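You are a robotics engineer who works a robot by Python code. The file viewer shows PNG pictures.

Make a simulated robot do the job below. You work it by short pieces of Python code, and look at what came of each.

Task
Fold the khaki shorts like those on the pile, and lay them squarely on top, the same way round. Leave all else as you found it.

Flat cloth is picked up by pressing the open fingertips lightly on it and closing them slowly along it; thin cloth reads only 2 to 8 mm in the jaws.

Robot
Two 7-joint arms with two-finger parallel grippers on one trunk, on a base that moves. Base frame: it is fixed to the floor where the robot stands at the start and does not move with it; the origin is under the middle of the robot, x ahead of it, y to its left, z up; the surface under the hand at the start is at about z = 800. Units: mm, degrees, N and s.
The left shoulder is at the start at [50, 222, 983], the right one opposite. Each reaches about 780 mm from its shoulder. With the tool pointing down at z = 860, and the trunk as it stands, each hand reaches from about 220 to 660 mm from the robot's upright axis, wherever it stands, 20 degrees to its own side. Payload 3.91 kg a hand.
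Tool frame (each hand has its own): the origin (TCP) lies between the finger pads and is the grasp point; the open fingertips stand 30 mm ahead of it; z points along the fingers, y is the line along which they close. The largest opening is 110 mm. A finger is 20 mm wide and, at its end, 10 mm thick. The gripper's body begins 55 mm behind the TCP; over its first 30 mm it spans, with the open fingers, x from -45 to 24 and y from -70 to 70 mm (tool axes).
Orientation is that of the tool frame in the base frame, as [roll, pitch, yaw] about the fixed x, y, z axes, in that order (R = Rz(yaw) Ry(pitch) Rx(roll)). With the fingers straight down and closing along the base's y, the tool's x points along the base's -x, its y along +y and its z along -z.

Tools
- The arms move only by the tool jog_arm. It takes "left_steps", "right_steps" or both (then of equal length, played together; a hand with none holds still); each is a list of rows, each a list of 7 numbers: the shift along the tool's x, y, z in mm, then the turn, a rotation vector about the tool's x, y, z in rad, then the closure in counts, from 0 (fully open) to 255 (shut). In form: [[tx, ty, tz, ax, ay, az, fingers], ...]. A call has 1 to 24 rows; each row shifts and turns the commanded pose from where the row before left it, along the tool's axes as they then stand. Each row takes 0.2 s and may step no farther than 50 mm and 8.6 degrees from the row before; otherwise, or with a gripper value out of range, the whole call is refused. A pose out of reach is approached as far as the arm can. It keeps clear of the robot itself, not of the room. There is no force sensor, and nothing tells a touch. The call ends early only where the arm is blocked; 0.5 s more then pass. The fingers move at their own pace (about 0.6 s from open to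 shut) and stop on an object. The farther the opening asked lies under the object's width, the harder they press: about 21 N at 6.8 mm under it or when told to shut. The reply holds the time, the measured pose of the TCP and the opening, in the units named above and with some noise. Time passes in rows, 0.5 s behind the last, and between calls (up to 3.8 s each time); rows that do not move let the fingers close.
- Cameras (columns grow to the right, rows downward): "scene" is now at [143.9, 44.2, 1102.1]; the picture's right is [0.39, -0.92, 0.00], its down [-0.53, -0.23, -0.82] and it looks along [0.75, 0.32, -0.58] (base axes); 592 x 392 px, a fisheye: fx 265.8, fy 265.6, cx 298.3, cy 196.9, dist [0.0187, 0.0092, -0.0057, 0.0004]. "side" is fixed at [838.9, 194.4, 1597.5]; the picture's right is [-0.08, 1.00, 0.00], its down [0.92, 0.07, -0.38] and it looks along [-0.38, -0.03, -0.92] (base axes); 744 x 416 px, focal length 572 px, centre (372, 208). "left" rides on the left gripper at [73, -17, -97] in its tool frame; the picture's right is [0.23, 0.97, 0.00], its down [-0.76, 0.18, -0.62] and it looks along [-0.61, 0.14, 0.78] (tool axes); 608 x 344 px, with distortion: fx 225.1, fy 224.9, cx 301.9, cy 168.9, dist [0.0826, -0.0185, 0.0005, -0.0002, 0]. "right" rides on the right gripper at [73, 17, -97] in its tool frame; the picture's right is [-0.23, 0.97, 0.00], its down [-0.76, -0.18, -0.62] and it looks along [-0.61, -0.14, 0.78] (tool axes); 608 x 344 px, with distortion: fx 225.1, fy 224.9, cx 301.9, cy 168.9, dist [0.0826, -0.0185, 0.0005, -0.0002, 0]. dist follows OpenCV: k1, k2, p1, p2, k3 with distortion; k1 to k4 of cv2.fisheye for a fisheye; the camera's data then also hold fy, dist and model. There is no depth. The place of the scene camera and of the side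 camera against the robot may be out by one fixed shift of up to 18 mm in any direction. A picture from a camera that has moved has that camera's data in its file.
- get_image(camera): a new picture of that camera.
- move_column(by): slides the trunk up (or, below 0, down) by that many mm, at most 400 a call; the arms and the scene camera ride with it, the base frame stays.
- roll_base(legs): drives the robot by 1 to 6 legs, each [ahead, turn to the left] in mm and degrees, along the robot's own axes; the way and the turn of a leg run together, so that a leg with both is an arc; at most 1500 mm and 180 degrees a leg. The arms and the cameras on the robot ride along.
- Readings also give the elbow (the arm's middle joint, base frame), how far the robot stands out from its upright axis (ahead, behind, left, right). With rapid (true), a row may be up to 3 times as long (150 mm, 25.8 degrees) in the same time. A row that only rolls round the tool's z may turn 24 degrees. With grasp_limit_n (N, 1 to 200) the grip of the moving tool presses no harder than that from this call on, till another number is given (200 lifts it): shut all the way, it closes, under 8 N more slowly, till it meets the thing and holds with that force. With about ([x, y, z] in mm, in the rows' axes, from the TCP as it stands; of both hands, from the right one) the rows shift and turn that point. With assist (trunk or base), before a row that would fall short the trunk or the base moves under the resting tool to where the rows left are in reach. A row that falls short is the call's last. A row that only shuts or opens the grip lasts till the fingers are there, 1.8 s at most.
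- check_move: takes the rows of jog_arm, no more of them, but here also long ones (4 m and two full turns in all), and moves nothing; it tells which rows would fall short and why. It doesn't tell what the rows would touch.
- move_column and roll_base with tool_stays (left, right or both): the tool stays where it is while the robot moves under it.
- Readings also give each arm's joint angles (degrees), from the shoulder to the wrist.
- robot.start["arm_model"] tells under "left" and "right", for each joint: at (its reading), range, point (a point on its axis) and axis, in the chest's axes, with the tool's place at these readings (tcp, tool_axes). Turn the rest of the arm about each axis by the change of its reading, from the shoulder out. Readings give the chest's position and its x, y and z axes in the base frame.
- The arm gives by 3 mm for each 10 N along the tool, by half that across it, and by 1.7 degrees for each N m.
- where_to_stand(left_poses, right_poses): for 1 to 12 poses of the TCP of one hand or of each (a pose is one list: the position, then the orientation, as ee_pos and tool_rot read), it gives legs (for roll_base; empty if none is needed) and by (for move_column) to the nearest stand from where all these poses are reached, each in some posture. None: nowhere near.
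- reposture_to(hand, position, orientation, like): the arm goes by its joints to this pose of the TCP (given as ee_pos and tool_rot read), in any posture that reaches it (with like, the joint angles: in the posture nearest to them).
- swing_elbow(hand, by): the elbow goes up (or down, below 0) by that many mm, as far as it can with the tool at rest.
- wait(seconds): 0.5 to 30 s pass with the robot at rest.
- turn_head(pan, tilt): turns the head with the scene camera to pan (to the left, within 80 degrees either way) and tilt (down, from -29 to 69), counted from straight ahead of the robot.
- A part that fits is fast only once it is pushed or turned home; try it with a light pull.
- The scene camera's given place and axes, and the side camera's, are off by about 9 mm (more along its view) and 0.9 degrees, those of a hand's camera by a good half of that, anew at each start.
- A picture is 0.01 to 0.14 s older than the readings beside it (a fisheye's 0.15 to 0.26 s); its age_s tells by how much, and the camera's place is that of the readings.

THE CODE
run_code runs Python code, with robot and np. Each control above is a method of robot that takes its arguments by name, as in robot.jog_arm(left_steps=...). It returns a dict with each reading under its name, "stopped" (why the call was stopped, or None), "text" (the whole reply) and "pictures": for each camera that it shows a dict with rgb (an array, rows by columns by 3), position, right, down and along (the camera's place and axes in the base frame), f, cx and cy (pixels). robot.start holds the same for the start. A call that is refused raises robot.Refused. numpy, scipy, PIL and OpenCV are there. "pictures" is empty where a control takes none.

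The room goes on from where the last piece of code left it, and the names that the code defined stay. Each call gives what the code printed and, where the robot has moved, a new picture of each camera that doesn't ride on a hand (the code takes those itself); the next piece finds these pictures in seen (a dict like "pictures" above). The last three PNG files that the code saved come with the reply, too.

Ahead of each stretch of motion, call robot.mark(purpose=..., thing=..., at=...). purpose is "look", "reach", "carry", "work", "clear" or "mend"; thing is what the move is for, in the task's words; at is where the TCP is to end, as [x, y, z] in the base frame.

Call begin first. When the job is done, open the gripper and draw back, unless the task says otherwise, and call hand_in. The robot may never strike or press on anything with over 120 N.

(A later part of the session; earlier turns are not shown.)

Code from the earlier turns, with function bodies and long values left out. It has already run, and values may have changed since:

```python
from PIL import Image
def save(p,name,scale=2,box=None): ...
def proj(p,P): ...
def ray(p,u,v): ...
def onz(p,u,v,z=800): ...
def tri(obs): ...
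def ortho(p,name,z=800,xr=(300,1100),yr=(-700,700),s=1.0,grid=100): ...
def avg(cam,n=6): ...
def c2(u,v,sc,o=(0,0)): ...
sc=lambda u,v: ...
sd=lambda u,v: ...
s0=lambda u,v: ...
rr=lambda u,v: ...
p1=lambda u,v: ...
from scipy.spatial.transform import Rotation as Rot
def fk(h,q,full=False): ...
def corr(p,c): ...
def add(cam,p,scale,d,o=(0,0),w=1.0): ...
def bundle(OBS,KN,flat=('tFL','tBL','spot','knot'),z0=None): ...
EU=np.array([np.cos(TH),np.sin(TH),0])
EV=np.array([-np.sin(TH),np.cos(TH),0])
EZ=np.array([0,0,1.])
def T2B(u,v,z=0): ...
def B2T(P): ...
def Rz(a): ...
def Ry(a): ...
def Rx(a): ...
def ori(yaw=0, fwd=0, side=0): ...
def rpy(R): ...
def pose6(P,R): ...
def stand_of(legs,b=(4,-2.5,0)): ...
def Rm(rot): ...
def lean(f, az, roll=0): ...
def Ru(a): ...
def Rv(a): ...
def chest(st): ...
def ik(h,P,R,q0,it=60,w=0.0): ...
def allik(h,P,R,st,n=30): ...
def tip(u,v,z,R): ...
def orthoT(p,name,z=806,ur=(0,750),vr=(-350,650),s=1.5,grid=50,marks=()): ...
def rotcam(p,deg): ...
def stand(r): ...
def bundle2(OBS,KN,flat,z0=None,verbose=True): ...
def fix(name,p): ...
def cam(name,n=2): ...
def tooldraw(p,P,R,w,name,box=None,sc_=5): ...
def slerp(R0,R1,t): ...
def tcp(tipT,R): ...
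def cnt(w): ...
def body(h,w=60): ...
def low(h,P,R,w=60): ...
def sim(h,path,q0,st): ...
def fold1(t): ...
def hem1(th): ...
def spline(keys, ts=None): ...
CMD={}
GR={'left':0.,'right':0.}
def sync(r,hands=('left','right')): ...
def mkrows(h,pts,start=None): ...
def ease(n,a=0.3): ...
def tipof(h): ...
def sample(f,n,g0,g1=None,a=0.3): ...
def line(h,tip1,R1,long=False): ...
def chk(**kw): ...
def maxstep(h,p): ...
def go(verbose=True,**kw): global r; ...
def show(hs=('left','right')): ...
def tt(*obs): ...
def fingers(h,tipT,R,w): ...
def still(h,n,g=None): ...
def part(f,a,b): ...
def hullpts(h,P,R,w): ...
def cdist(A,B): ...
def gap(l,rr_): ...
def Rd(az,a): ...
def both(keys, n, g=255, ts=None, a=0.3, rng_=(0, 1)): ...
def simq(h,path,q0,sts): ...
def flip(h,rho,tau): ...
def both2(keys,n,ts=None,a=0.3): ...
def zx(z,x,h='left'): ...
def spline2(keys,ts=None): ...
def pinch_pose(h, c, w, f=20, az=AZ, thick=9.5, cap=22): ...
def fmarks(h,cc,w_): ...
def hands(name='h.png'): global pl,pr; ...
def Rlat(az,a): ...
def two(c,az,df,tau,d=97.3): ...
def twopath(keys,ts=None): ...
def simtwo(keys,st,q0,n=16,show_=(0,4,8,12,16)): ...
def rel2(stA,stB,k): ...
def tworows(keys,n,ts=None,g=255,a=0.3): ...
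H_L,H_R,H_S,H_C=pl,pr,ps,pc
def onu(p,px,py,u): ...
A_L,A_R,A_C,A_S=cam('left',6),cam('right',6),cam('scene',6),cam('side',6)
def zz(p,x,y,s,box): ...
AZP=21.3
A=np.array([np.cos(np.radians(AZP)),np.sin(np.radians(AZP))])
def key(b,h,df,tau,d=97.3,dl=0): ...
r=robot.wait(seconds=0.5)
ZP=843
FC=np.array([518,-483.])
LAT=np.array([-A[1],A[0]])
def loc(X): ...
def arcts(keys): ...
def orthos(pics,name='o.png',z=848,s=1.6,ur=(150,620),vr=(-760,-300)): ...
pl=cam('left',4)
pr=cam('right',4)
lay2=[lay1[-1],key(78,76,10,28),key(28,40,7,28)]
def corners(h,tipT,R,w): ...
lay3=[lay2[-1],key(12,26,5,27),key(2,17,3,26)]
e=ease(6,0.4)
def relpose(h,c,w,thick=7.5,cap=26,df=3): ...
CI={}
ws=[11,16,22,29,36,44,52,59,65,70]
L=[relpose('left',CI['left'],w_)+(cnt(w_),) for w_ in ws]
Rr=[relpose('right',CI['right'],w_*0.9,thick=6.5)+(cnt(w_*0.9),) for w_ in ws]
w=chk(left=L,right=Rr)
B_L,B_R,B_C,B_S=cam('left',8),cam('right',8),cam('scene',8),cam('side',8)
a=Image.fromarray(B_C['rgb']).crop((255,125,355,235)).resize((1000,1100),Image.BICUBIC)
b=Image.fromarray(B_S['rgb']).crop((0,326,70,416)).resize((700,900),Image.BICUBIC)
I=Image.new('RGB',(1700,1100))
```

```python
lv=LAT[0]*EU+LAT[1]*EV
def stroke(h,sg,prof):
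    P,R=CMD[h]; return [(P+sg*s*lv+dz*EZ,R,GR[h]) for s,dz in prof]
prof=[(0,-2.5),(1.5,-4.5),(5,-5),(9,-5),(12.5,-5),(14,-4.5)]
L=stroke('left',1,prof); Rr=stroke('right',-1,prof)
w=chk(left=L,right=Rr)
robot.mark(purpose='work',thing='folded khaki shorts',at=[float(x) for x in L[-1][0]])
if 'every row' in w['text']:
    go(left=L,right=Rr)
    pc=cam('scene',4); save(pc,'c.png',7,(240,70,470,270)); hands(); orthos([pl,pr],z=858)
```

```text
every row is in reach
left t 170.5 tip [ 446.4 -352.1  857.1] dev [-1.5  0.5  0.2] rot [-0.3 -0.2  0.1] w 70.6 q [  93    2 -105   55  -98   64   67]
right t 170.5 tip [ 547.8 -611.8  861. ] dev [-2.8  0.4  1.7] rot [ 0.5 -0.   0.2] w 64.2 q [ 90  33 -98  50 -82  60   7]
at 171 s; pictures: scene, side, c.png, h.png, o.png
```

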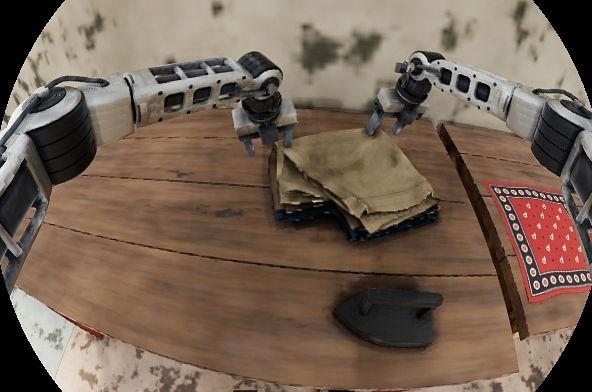

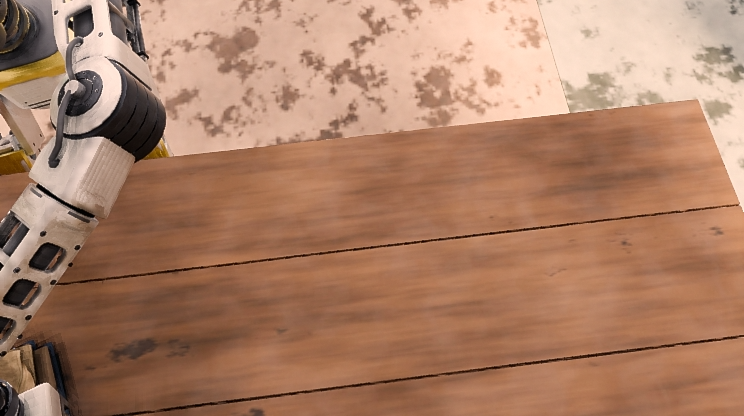

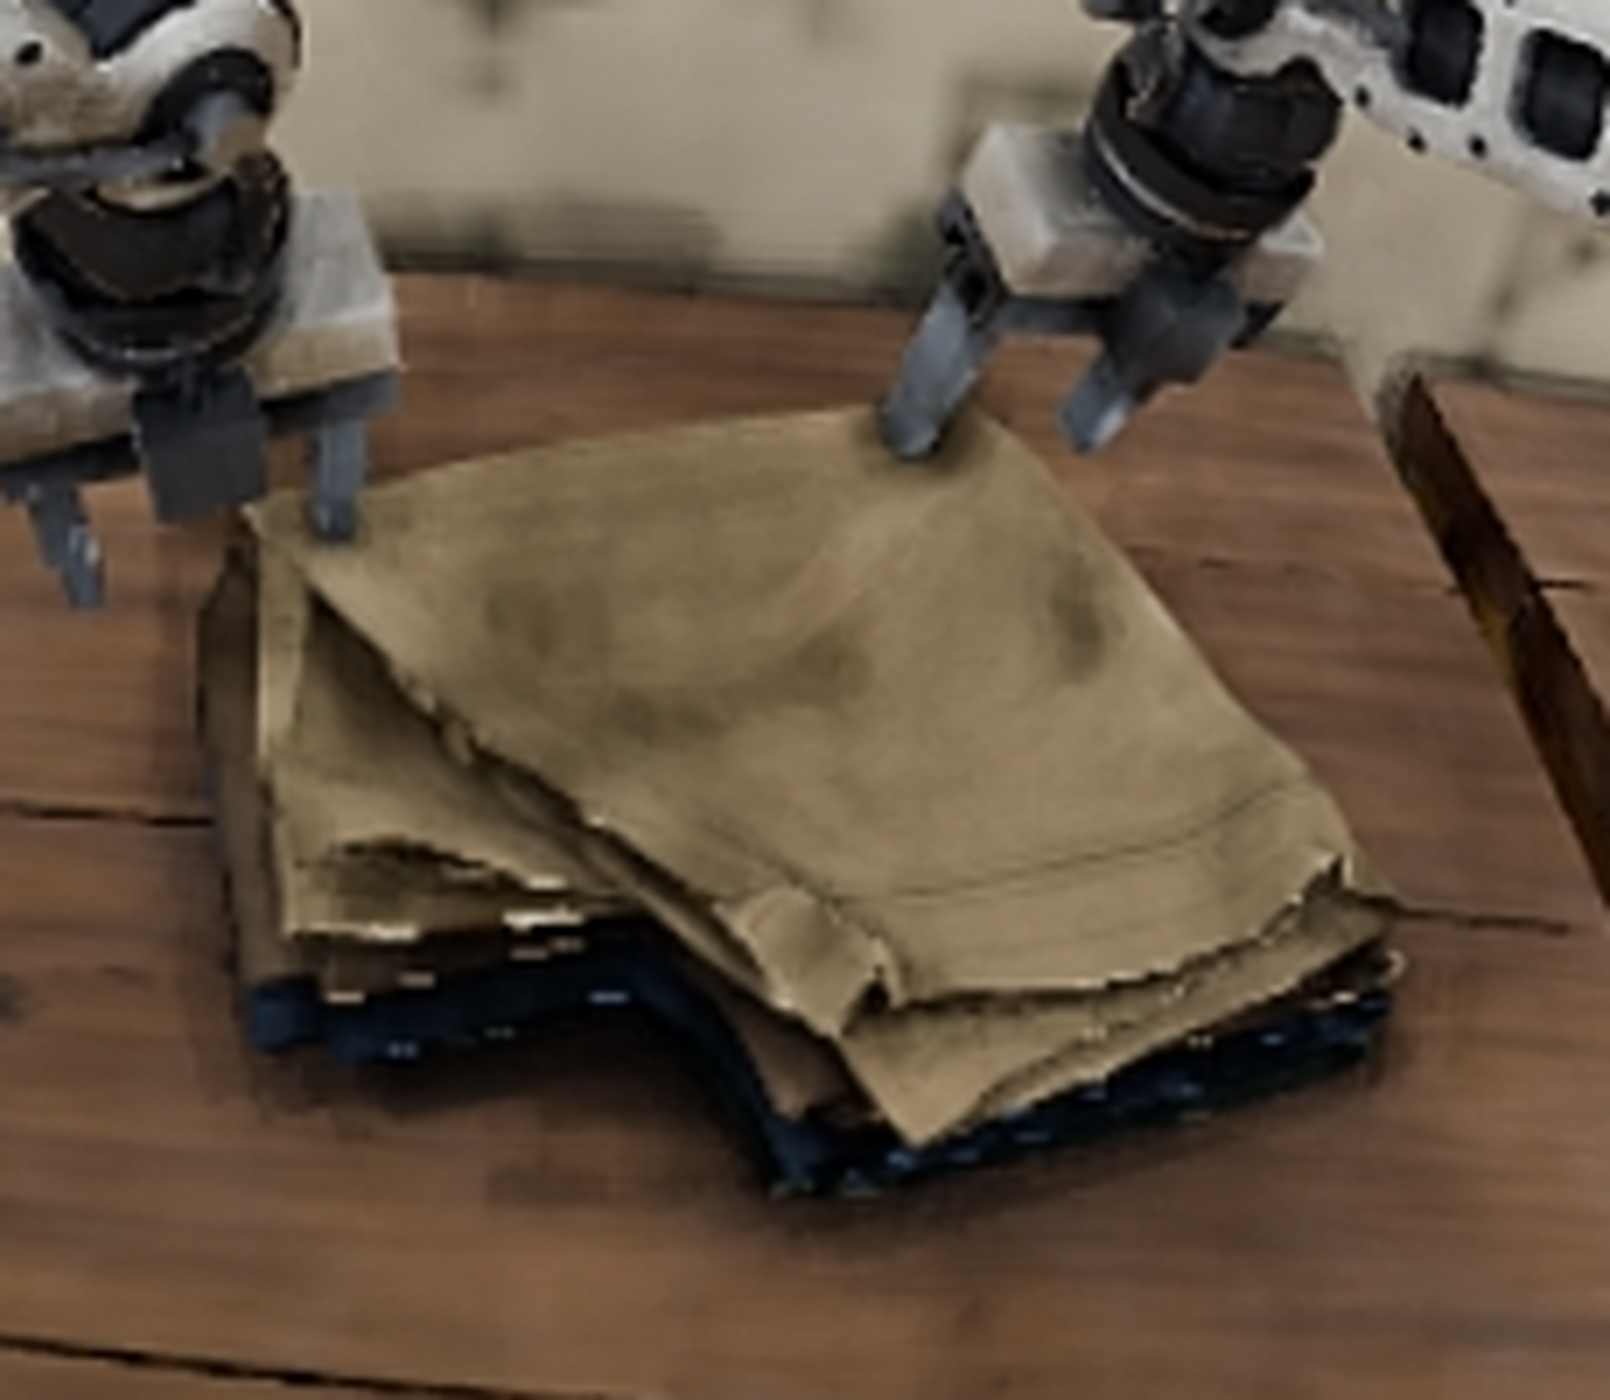

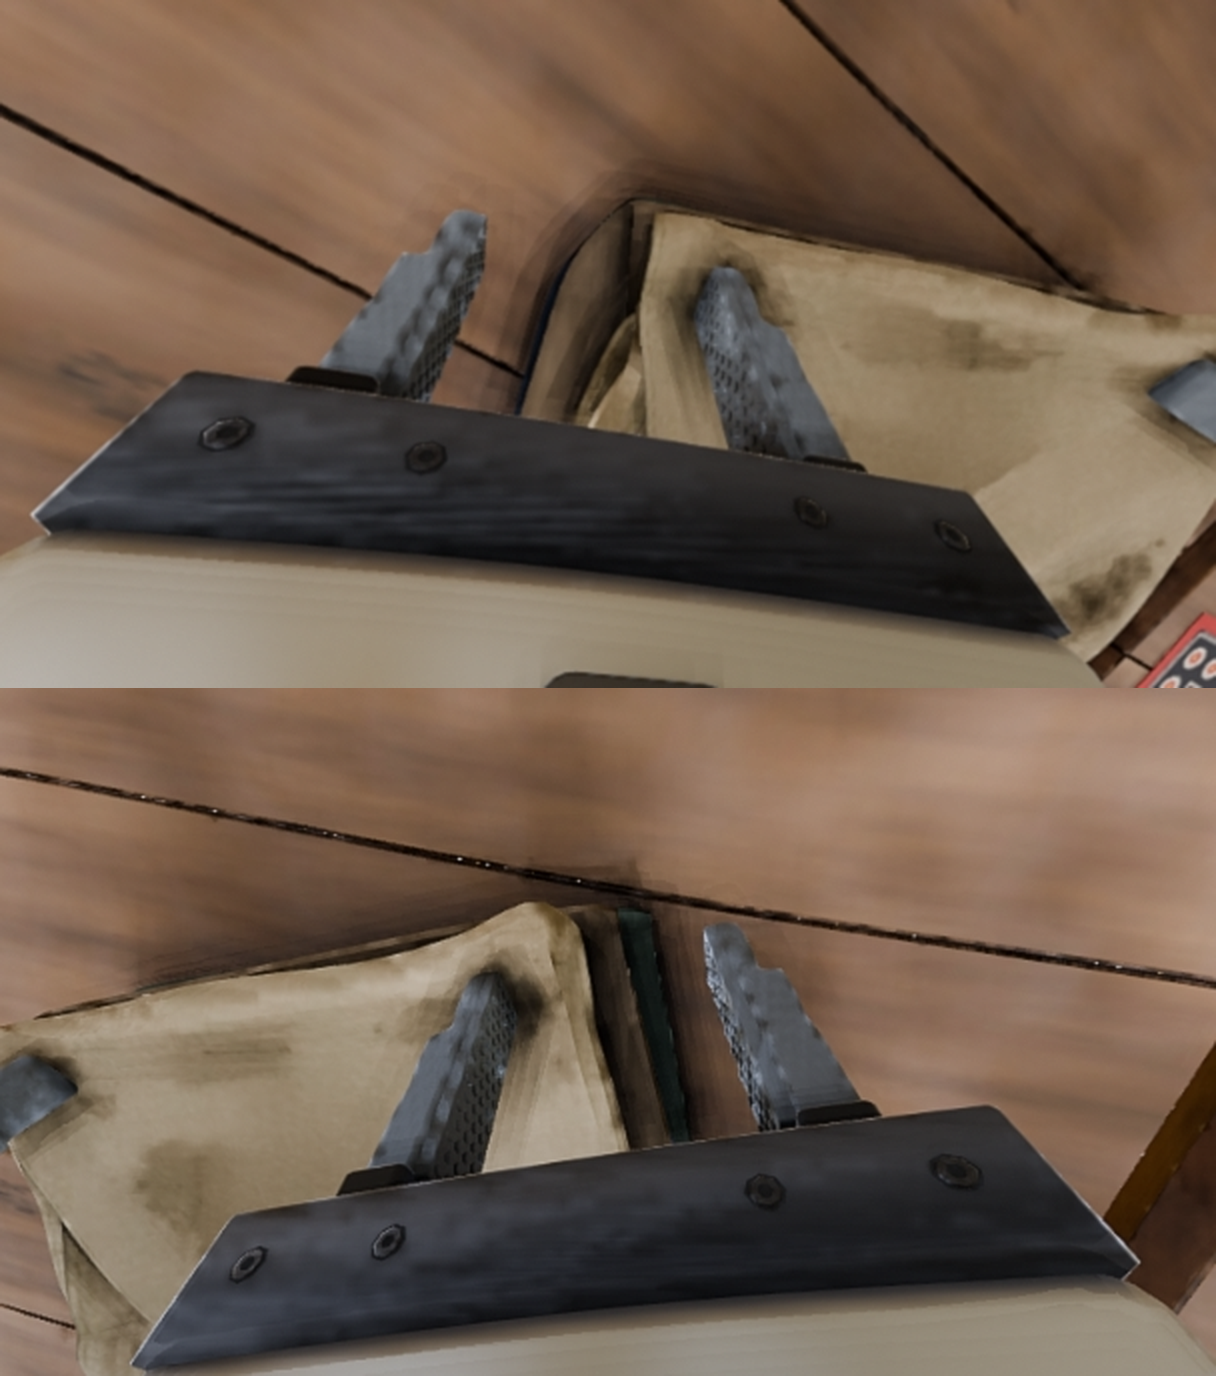

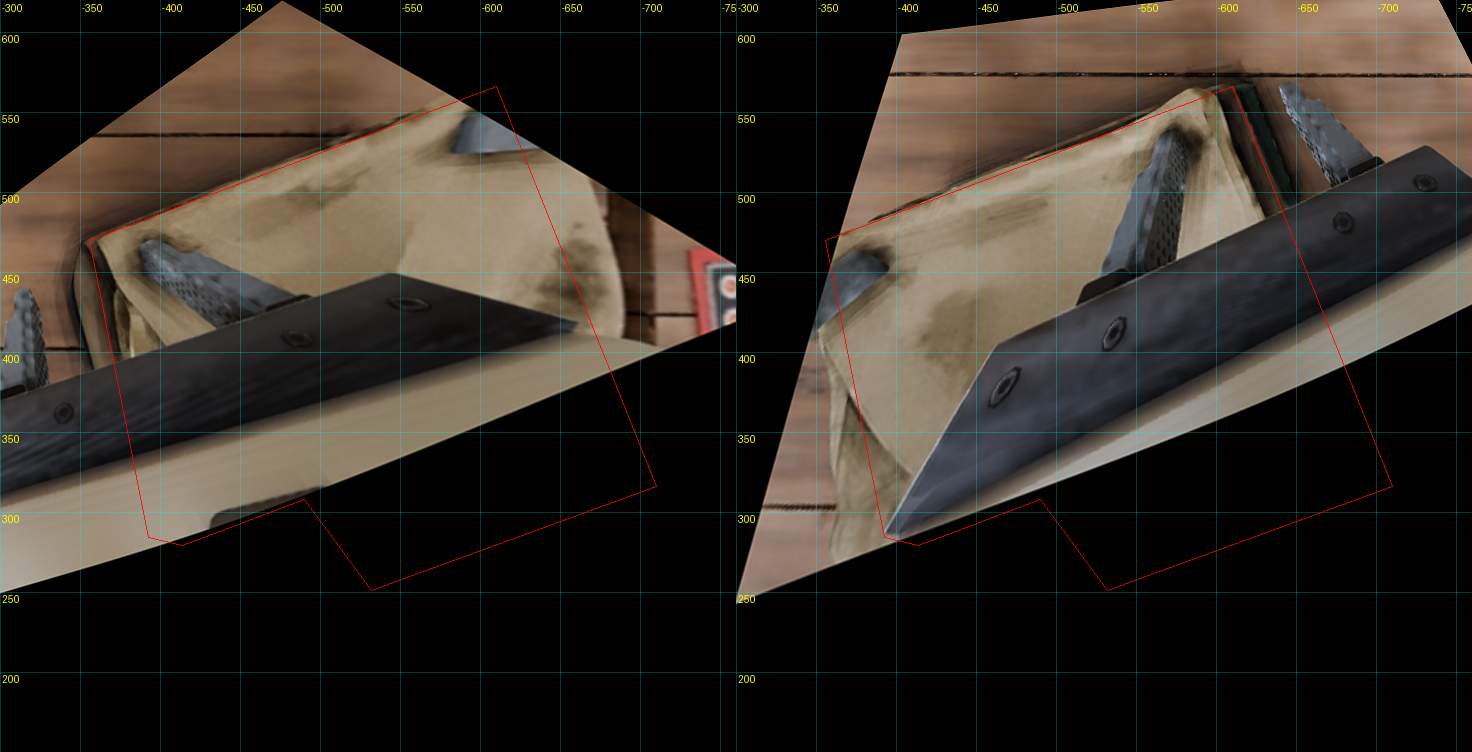

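```python
def locT(a,l,h): return np.array([*(FC+a*A+l*LAT),ZP+h])
paths={}
for h,sg in(('left',1),('right',-1)):
    p0=tipof(h); R0=CMD[h][1]; a0,l0,h0=loc(p0)
    R1=Rlat(AZP,22)@Rd(AZP,-sg*14)@lean(20,AZP,180)
    lend={'left':235,'right':-110}[h]
    keys=[(p0,R0),(p0+np.array([*(-12*A+sg*2*LAT),55]),slerp(R0,R1,0.1) if False else R0),(locT(-110,(l0+lend)/2,175),Rot.from_rotvec(0.55*Rot.from_matrix(R1@R0.T).as_rotvec()).as_matrix()@R0),(locT(-235,lend,250),R1)]
    f=spline2(keys,[0,0.18,0.6,1]); paths[h]=sample(f,16,GR[h],GR[h],a=0.3)
    paths[h]=[(p,R,float(round(GR[h]*(1-min(1,max(0,(i-3)/8)))))) for i,(p,R,g) in enumerate(paths[h])]
    print(h,[list(loc(B2T(p+30*R[:,2]))) for p,R,g in paths[h][:6]],maxstep(h,paths[h]))
print(min(gap(a,b) for a,b in zip(paths['left'],paths['right'])))
w=chk(**paths)
robot.mark(purpose='clear',thing='folded khaki shorts',at=[float(x) for x in paths['left'][-1][0]])
if 'every row' in w['text']:
    go(**paths)
    pc=cam('scene',6); save(pc,'c.png',7,(240,90,470,270)); hands(); orthos([pl,pr],z=858)
```

```text
left [[np.float64(-19.0), np.float64(147.0), np.float64(20.0)], [np.float64(-21.0), np.float64(147.0), np.float64(31.0)], [np.float64(-24.0), np.float64(147.0), np.float64(46.0)], [np.float64(-29.0), np.float64(149.0), np.float64(66.0)], [np.float64(-38.0), np.float64(153.0), np.float64(89.0)], [np.float64(-50.0), np.float64(160.0), np.float64(111.0)]] (np.float64(31.9), np.float64(2.8))
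right [[np.float64(-18.0), np.float64(-133.0), np.float64(23.0)], [np.float64(-19.0), np.float64(-133.0), np.float64(33.0)], [np.float64(-22.0), np.float64(-134.0), np.float64(49.0)], [np.float64(-28.0), np.float64(-134.0), np.float64(68.0)], [np.float64(-37.0), np.float64(-133.0), np.float64(91.0)], [np.float64(-49.0), np.float64(-131.0), np.float64(113.0)]] (np.float64(30.4), np.float64(2.8))
161.0
every row is in reach
left t 174.3 tip [ 211.3 -350.6 1093.2] dev [-2.4 -1.2  0.2] rot [0.1 0.  0.2] w 109.4 q [130  33 -92 128 -95  82 107]
right t 174.3 tip [ 337.5 -671.9 1094. ] dev [-1.5 -1.   1. ] rot [-0.4  0.1 -0.2] w 109.3 q [116  81 -85 117 -81  72  31]
at 174 s; pictures: scene, side, c.png, h.png, o.png
```

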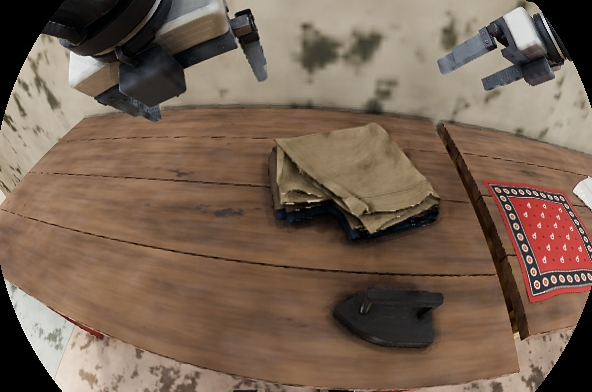

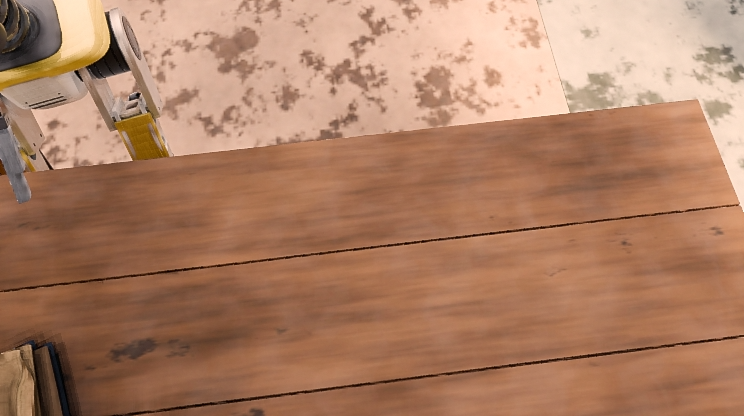

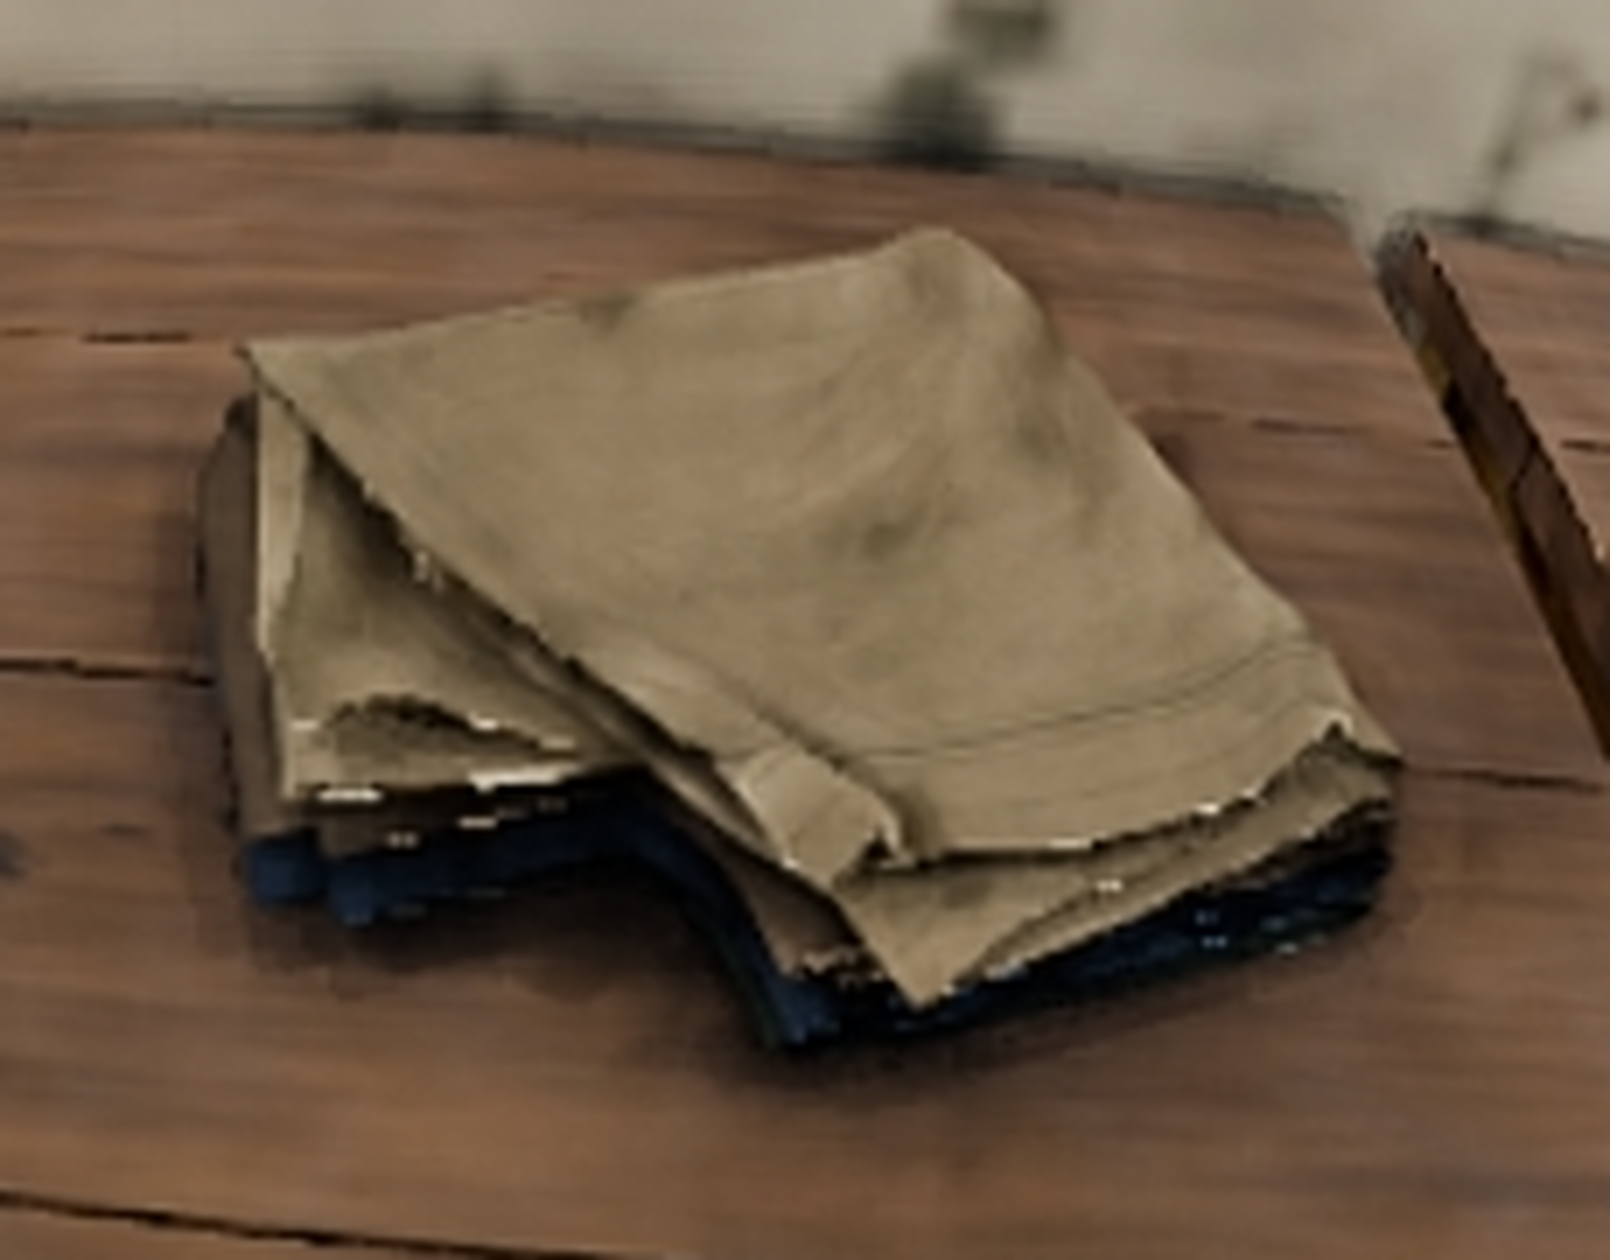

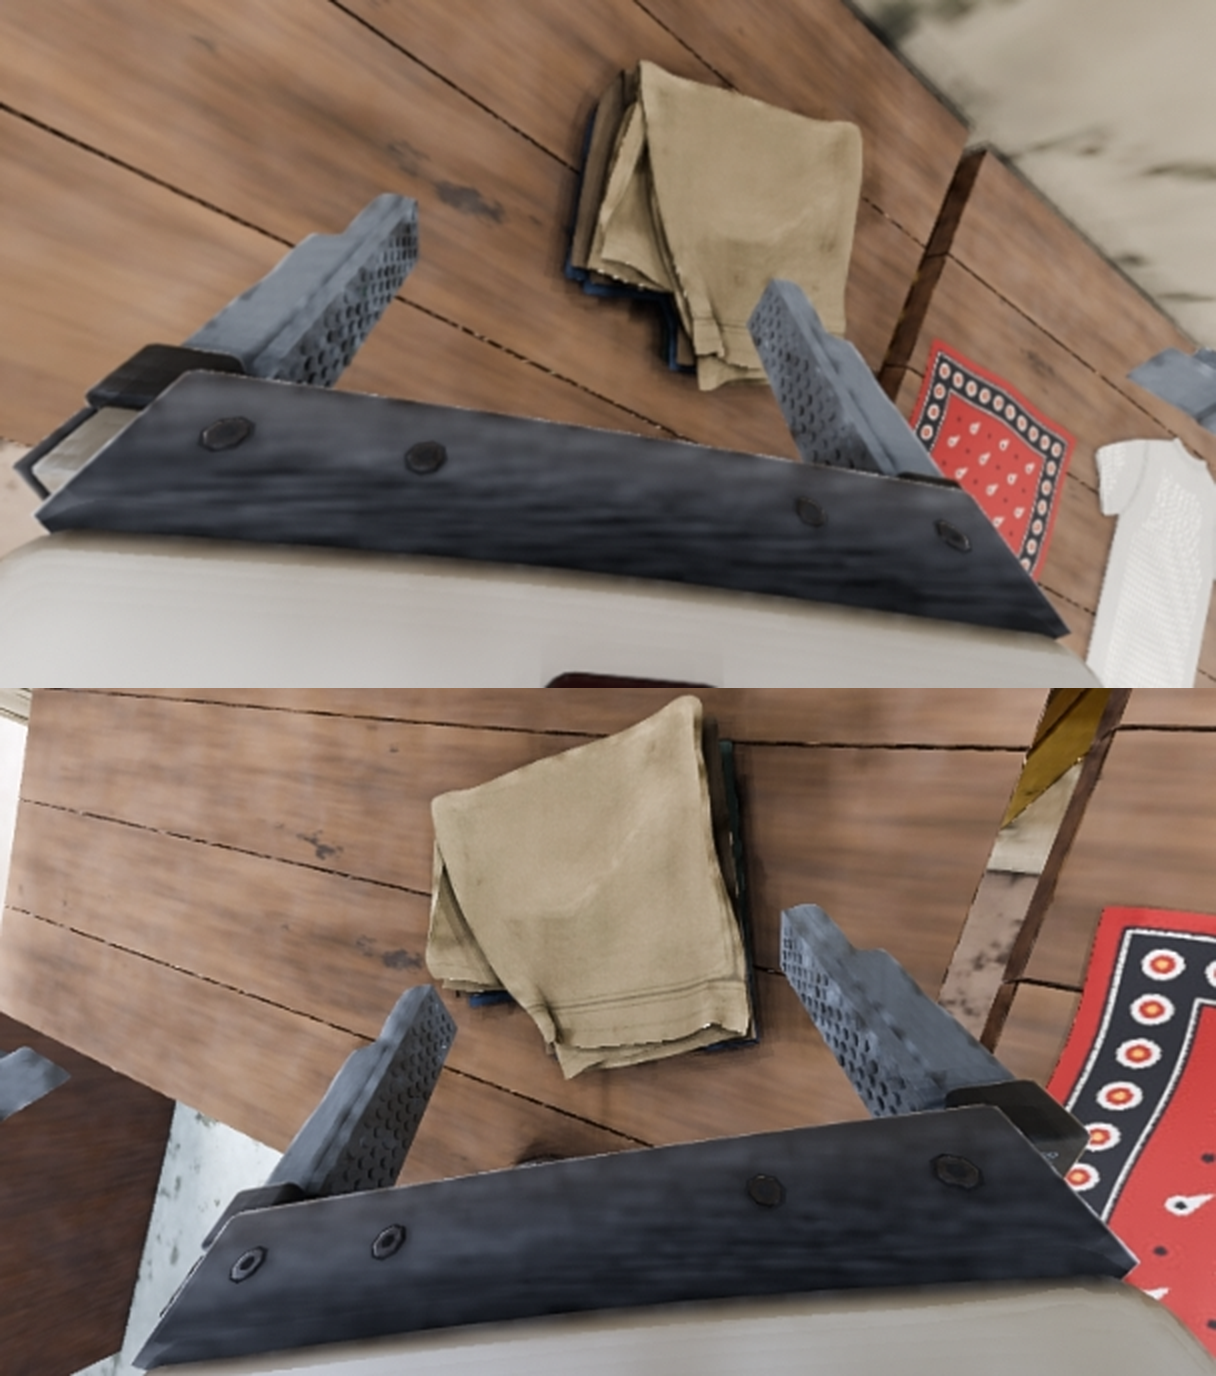

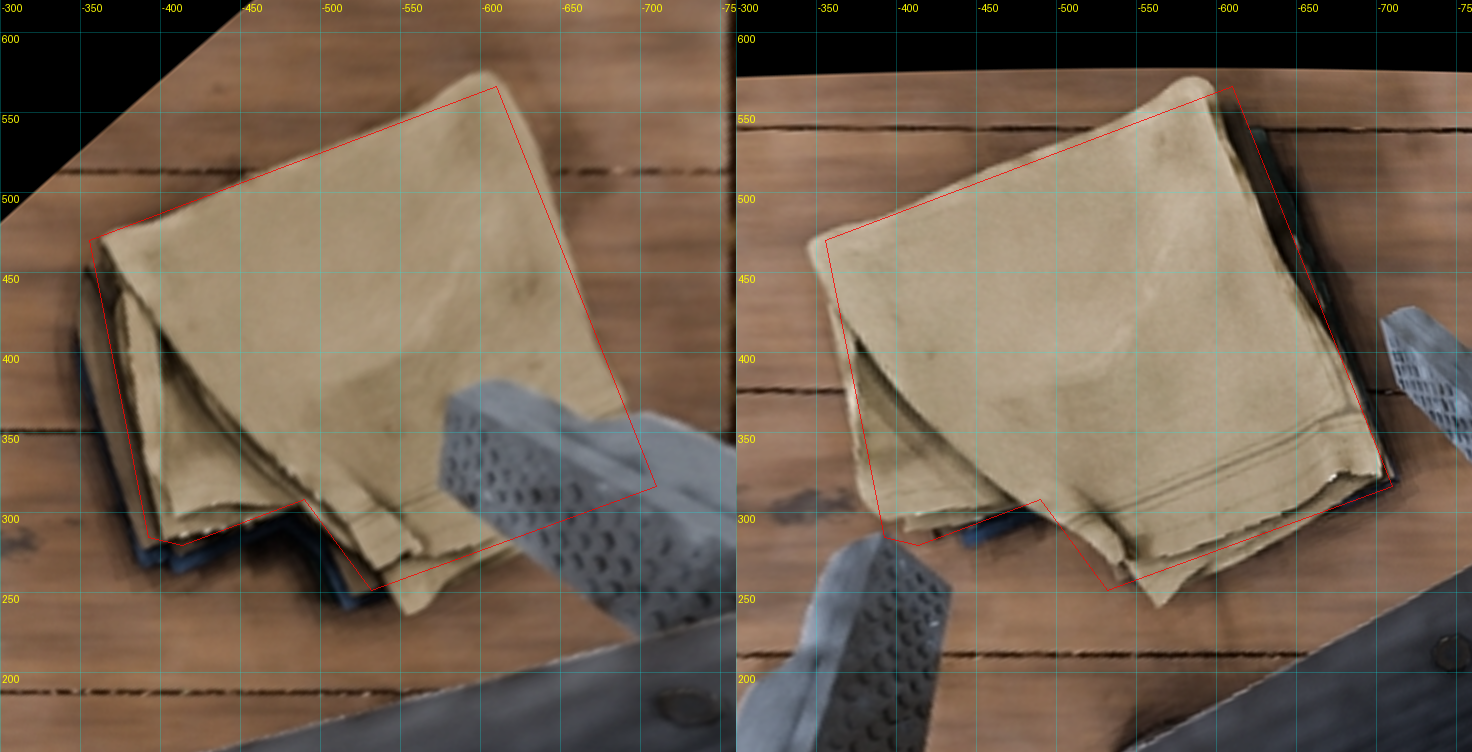

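```python
F_L,F_R,F_C,F_S=cam('left',8),cam('right',8),cam('scene',8),cam('side',8)
save(F_L,'l.png',8,(270,20,450,205)); save(F_R,'r.png',8,(205,0,390,200))
def hc(x,y): return (F_C,2*(240+x/7),2*(90+y/7),2)
for n,obs in {'fold L':[(F_L,641,61,2),(F_R,433,800-688,2),hc(243,348)],
              'fold R':[(F_L,853,123,2),(F_R,690,696-688,2),hc(940,229)],
              'waist L low':[(F_L,701,390,2),(F_R,568,1079-688,2),hc(922,1007)],
              'waist L top':[(F_L,697,356,2),(F_R,550,1044-688,2),hc(832,888)],
              'waist R':[(F_R,748,1035-688,2),hc(1400,765)],
              'hem low':[(F_L,586,266,2),hc(283,800),(F_S,2*31,2*345,2)]}.items():
    X,e=tt(*obs); print(n,loc(X),e)
d=np.abs(F_S['rgb'].astype(int)-H_S['rgb'].astype(int)).sum(2)
a=Image.fromarray(H_S['rgb']).crop((0,326,90,416)).resize((720,720),Image.BICUBIC); b=Image.fromarray(F_S['rgb']).crop((0,326,90,416)).resize((720,720),Image.BICUBIC)
I=Image.new('RGB',(1440,720)); I.paste(a,(0,0)); I.paste(b,(720,0)); I.save('s.png')
print('iron nose',np.round(B2T(onz(F_C,334,312,815))), np.round(B2T(onz(A_C,316,212,815))))
```

```text
fold L [ -9. 132.  28.] [1.  3.1 3.1]
fold R [   3. -119.   27.] [4.5 1.7 5.7]
waist L low [-290.   27.    5.] [0.9 1.8 2.3]
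waist L top [-256.   39.   13.] [2.2 2.3 3. ]
waist R [-263. -137.   15.] [1.4 1.4]
hem low [-189.  158.    8.] [2.  1.9 1. ]
iron nose [ 111. -511.  815.] [ 120. -512.  815.]
at 174 s; pictures: l.png, r.png, s.png
```

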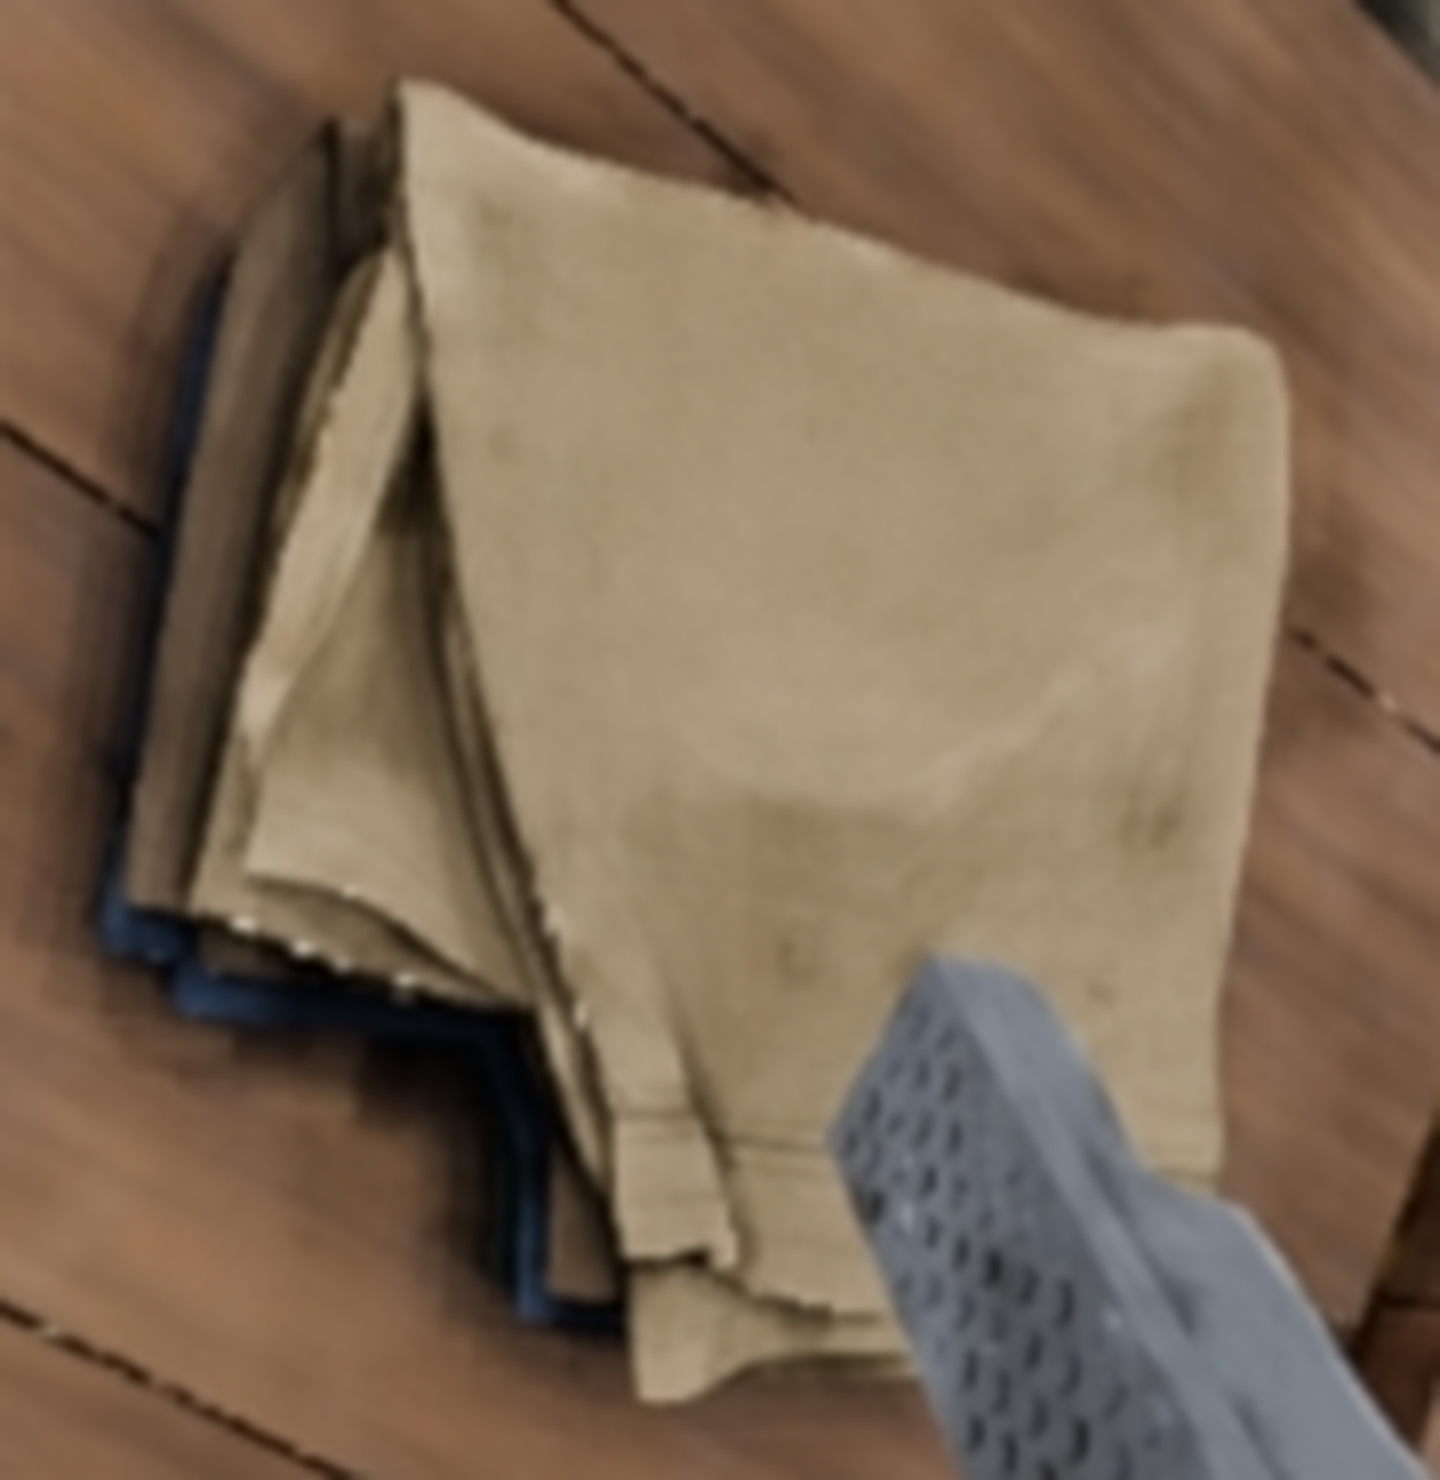

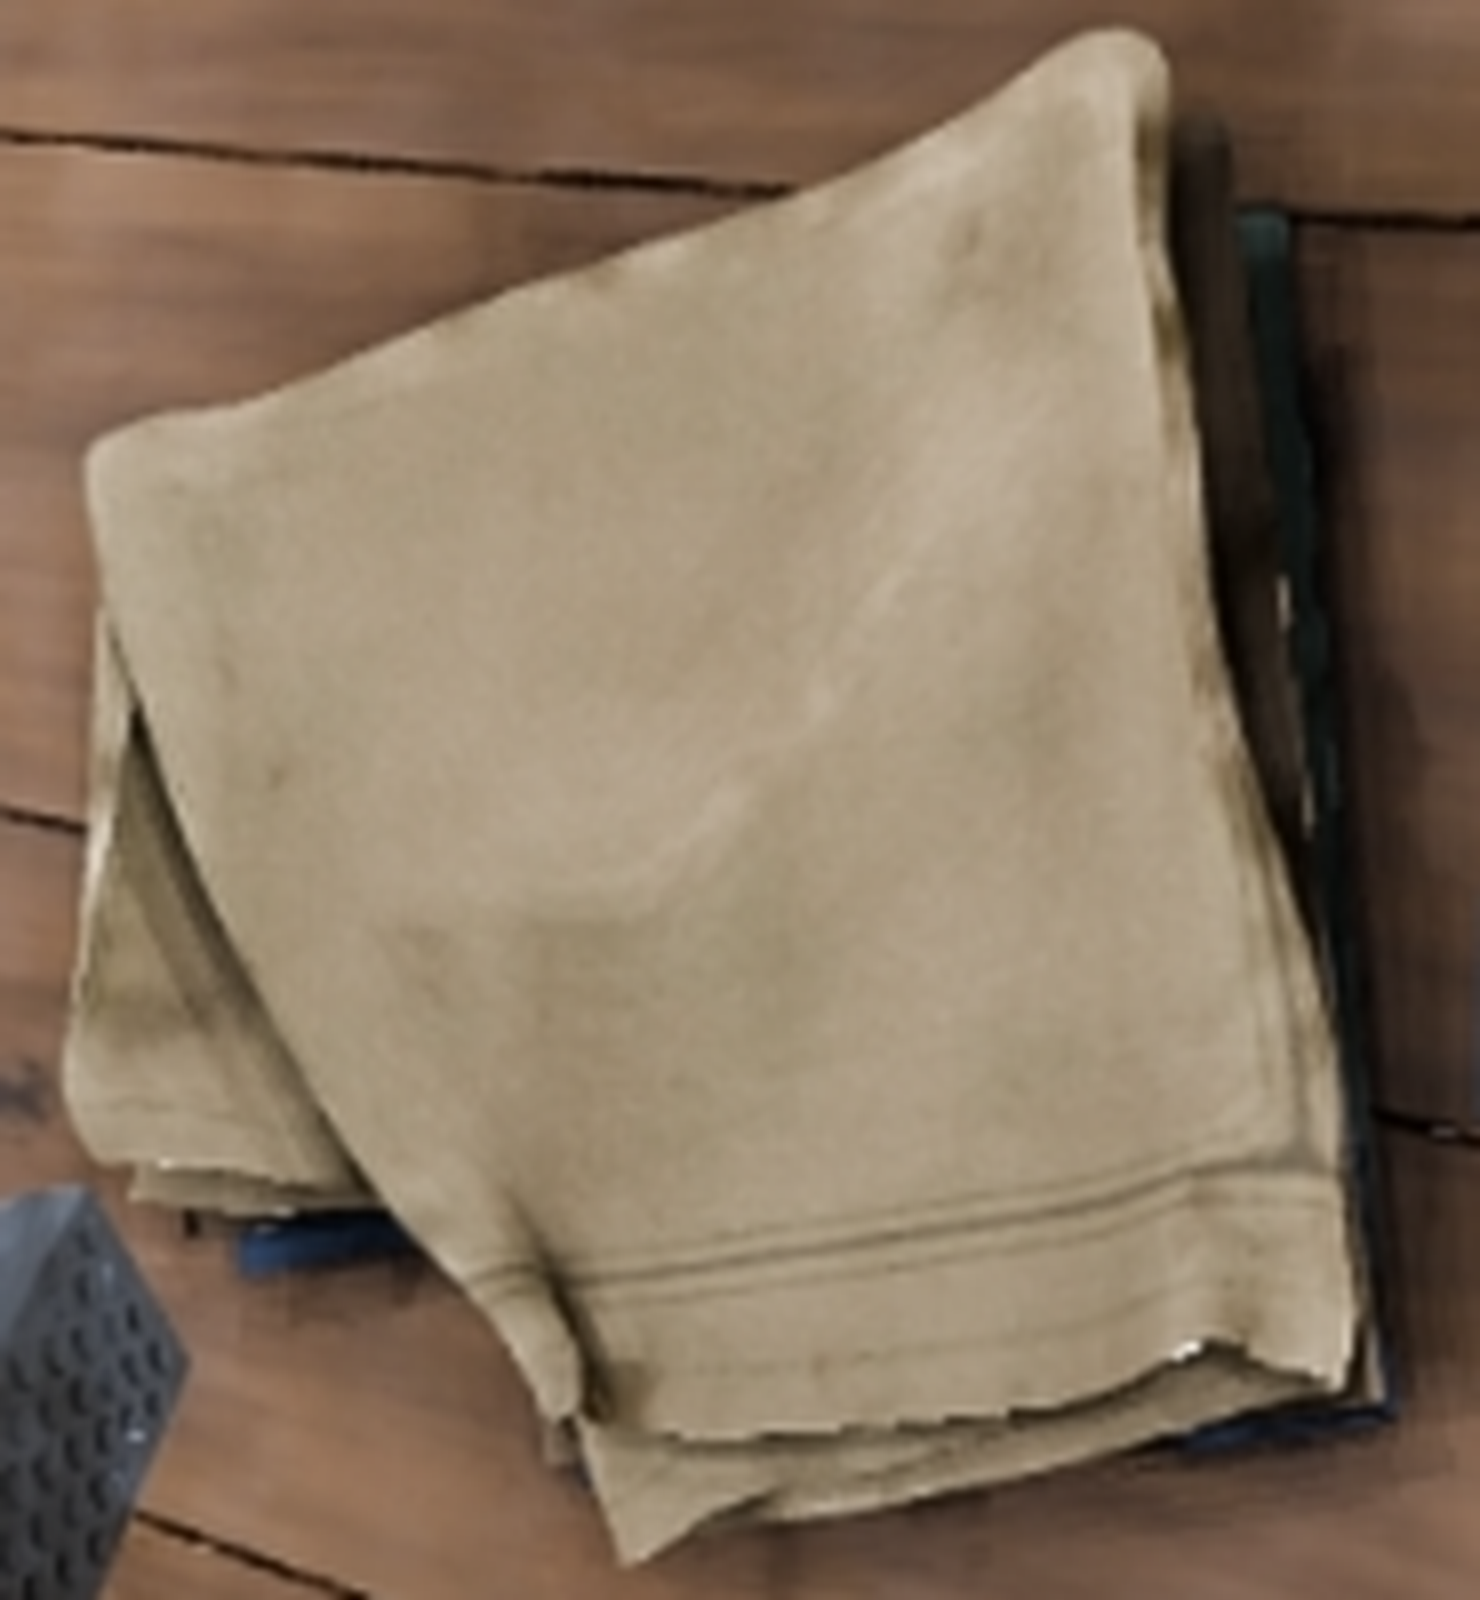

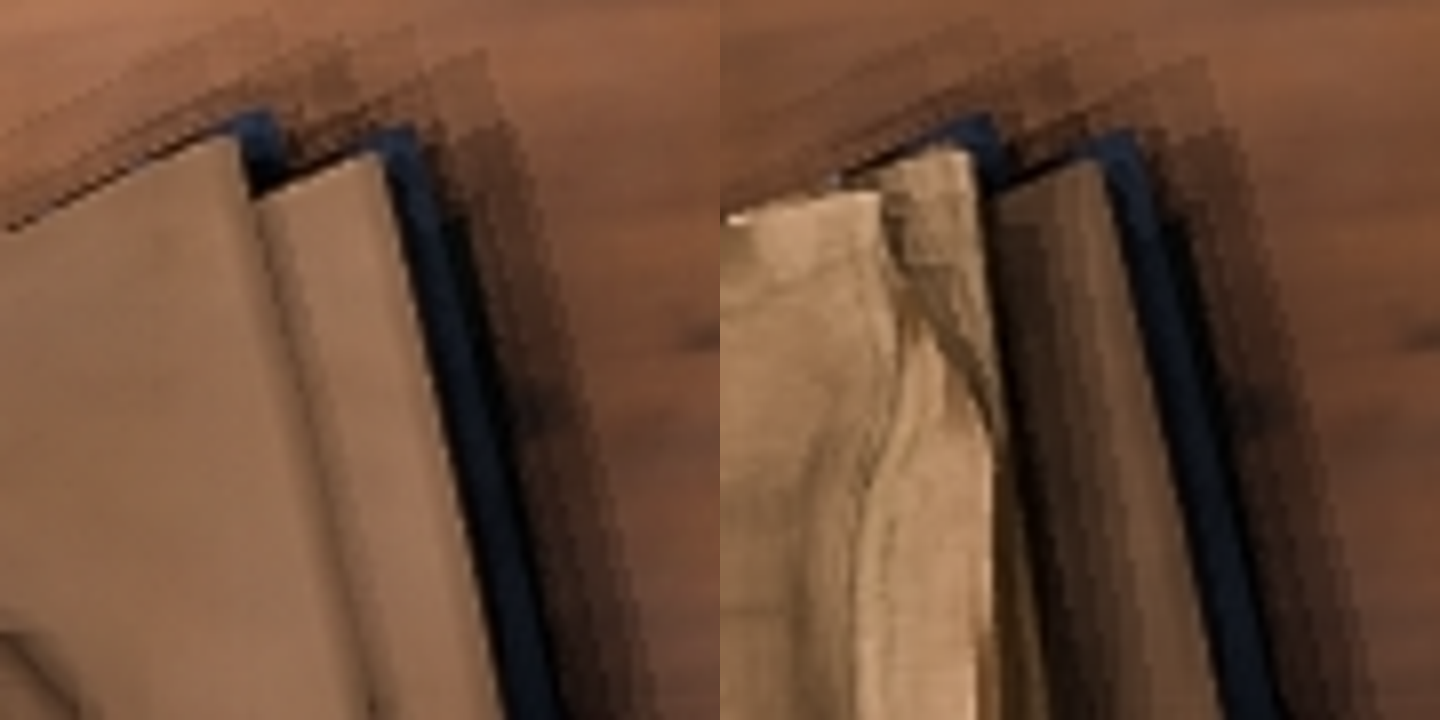

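Request:
hand_in()

```text
Handed in.
```

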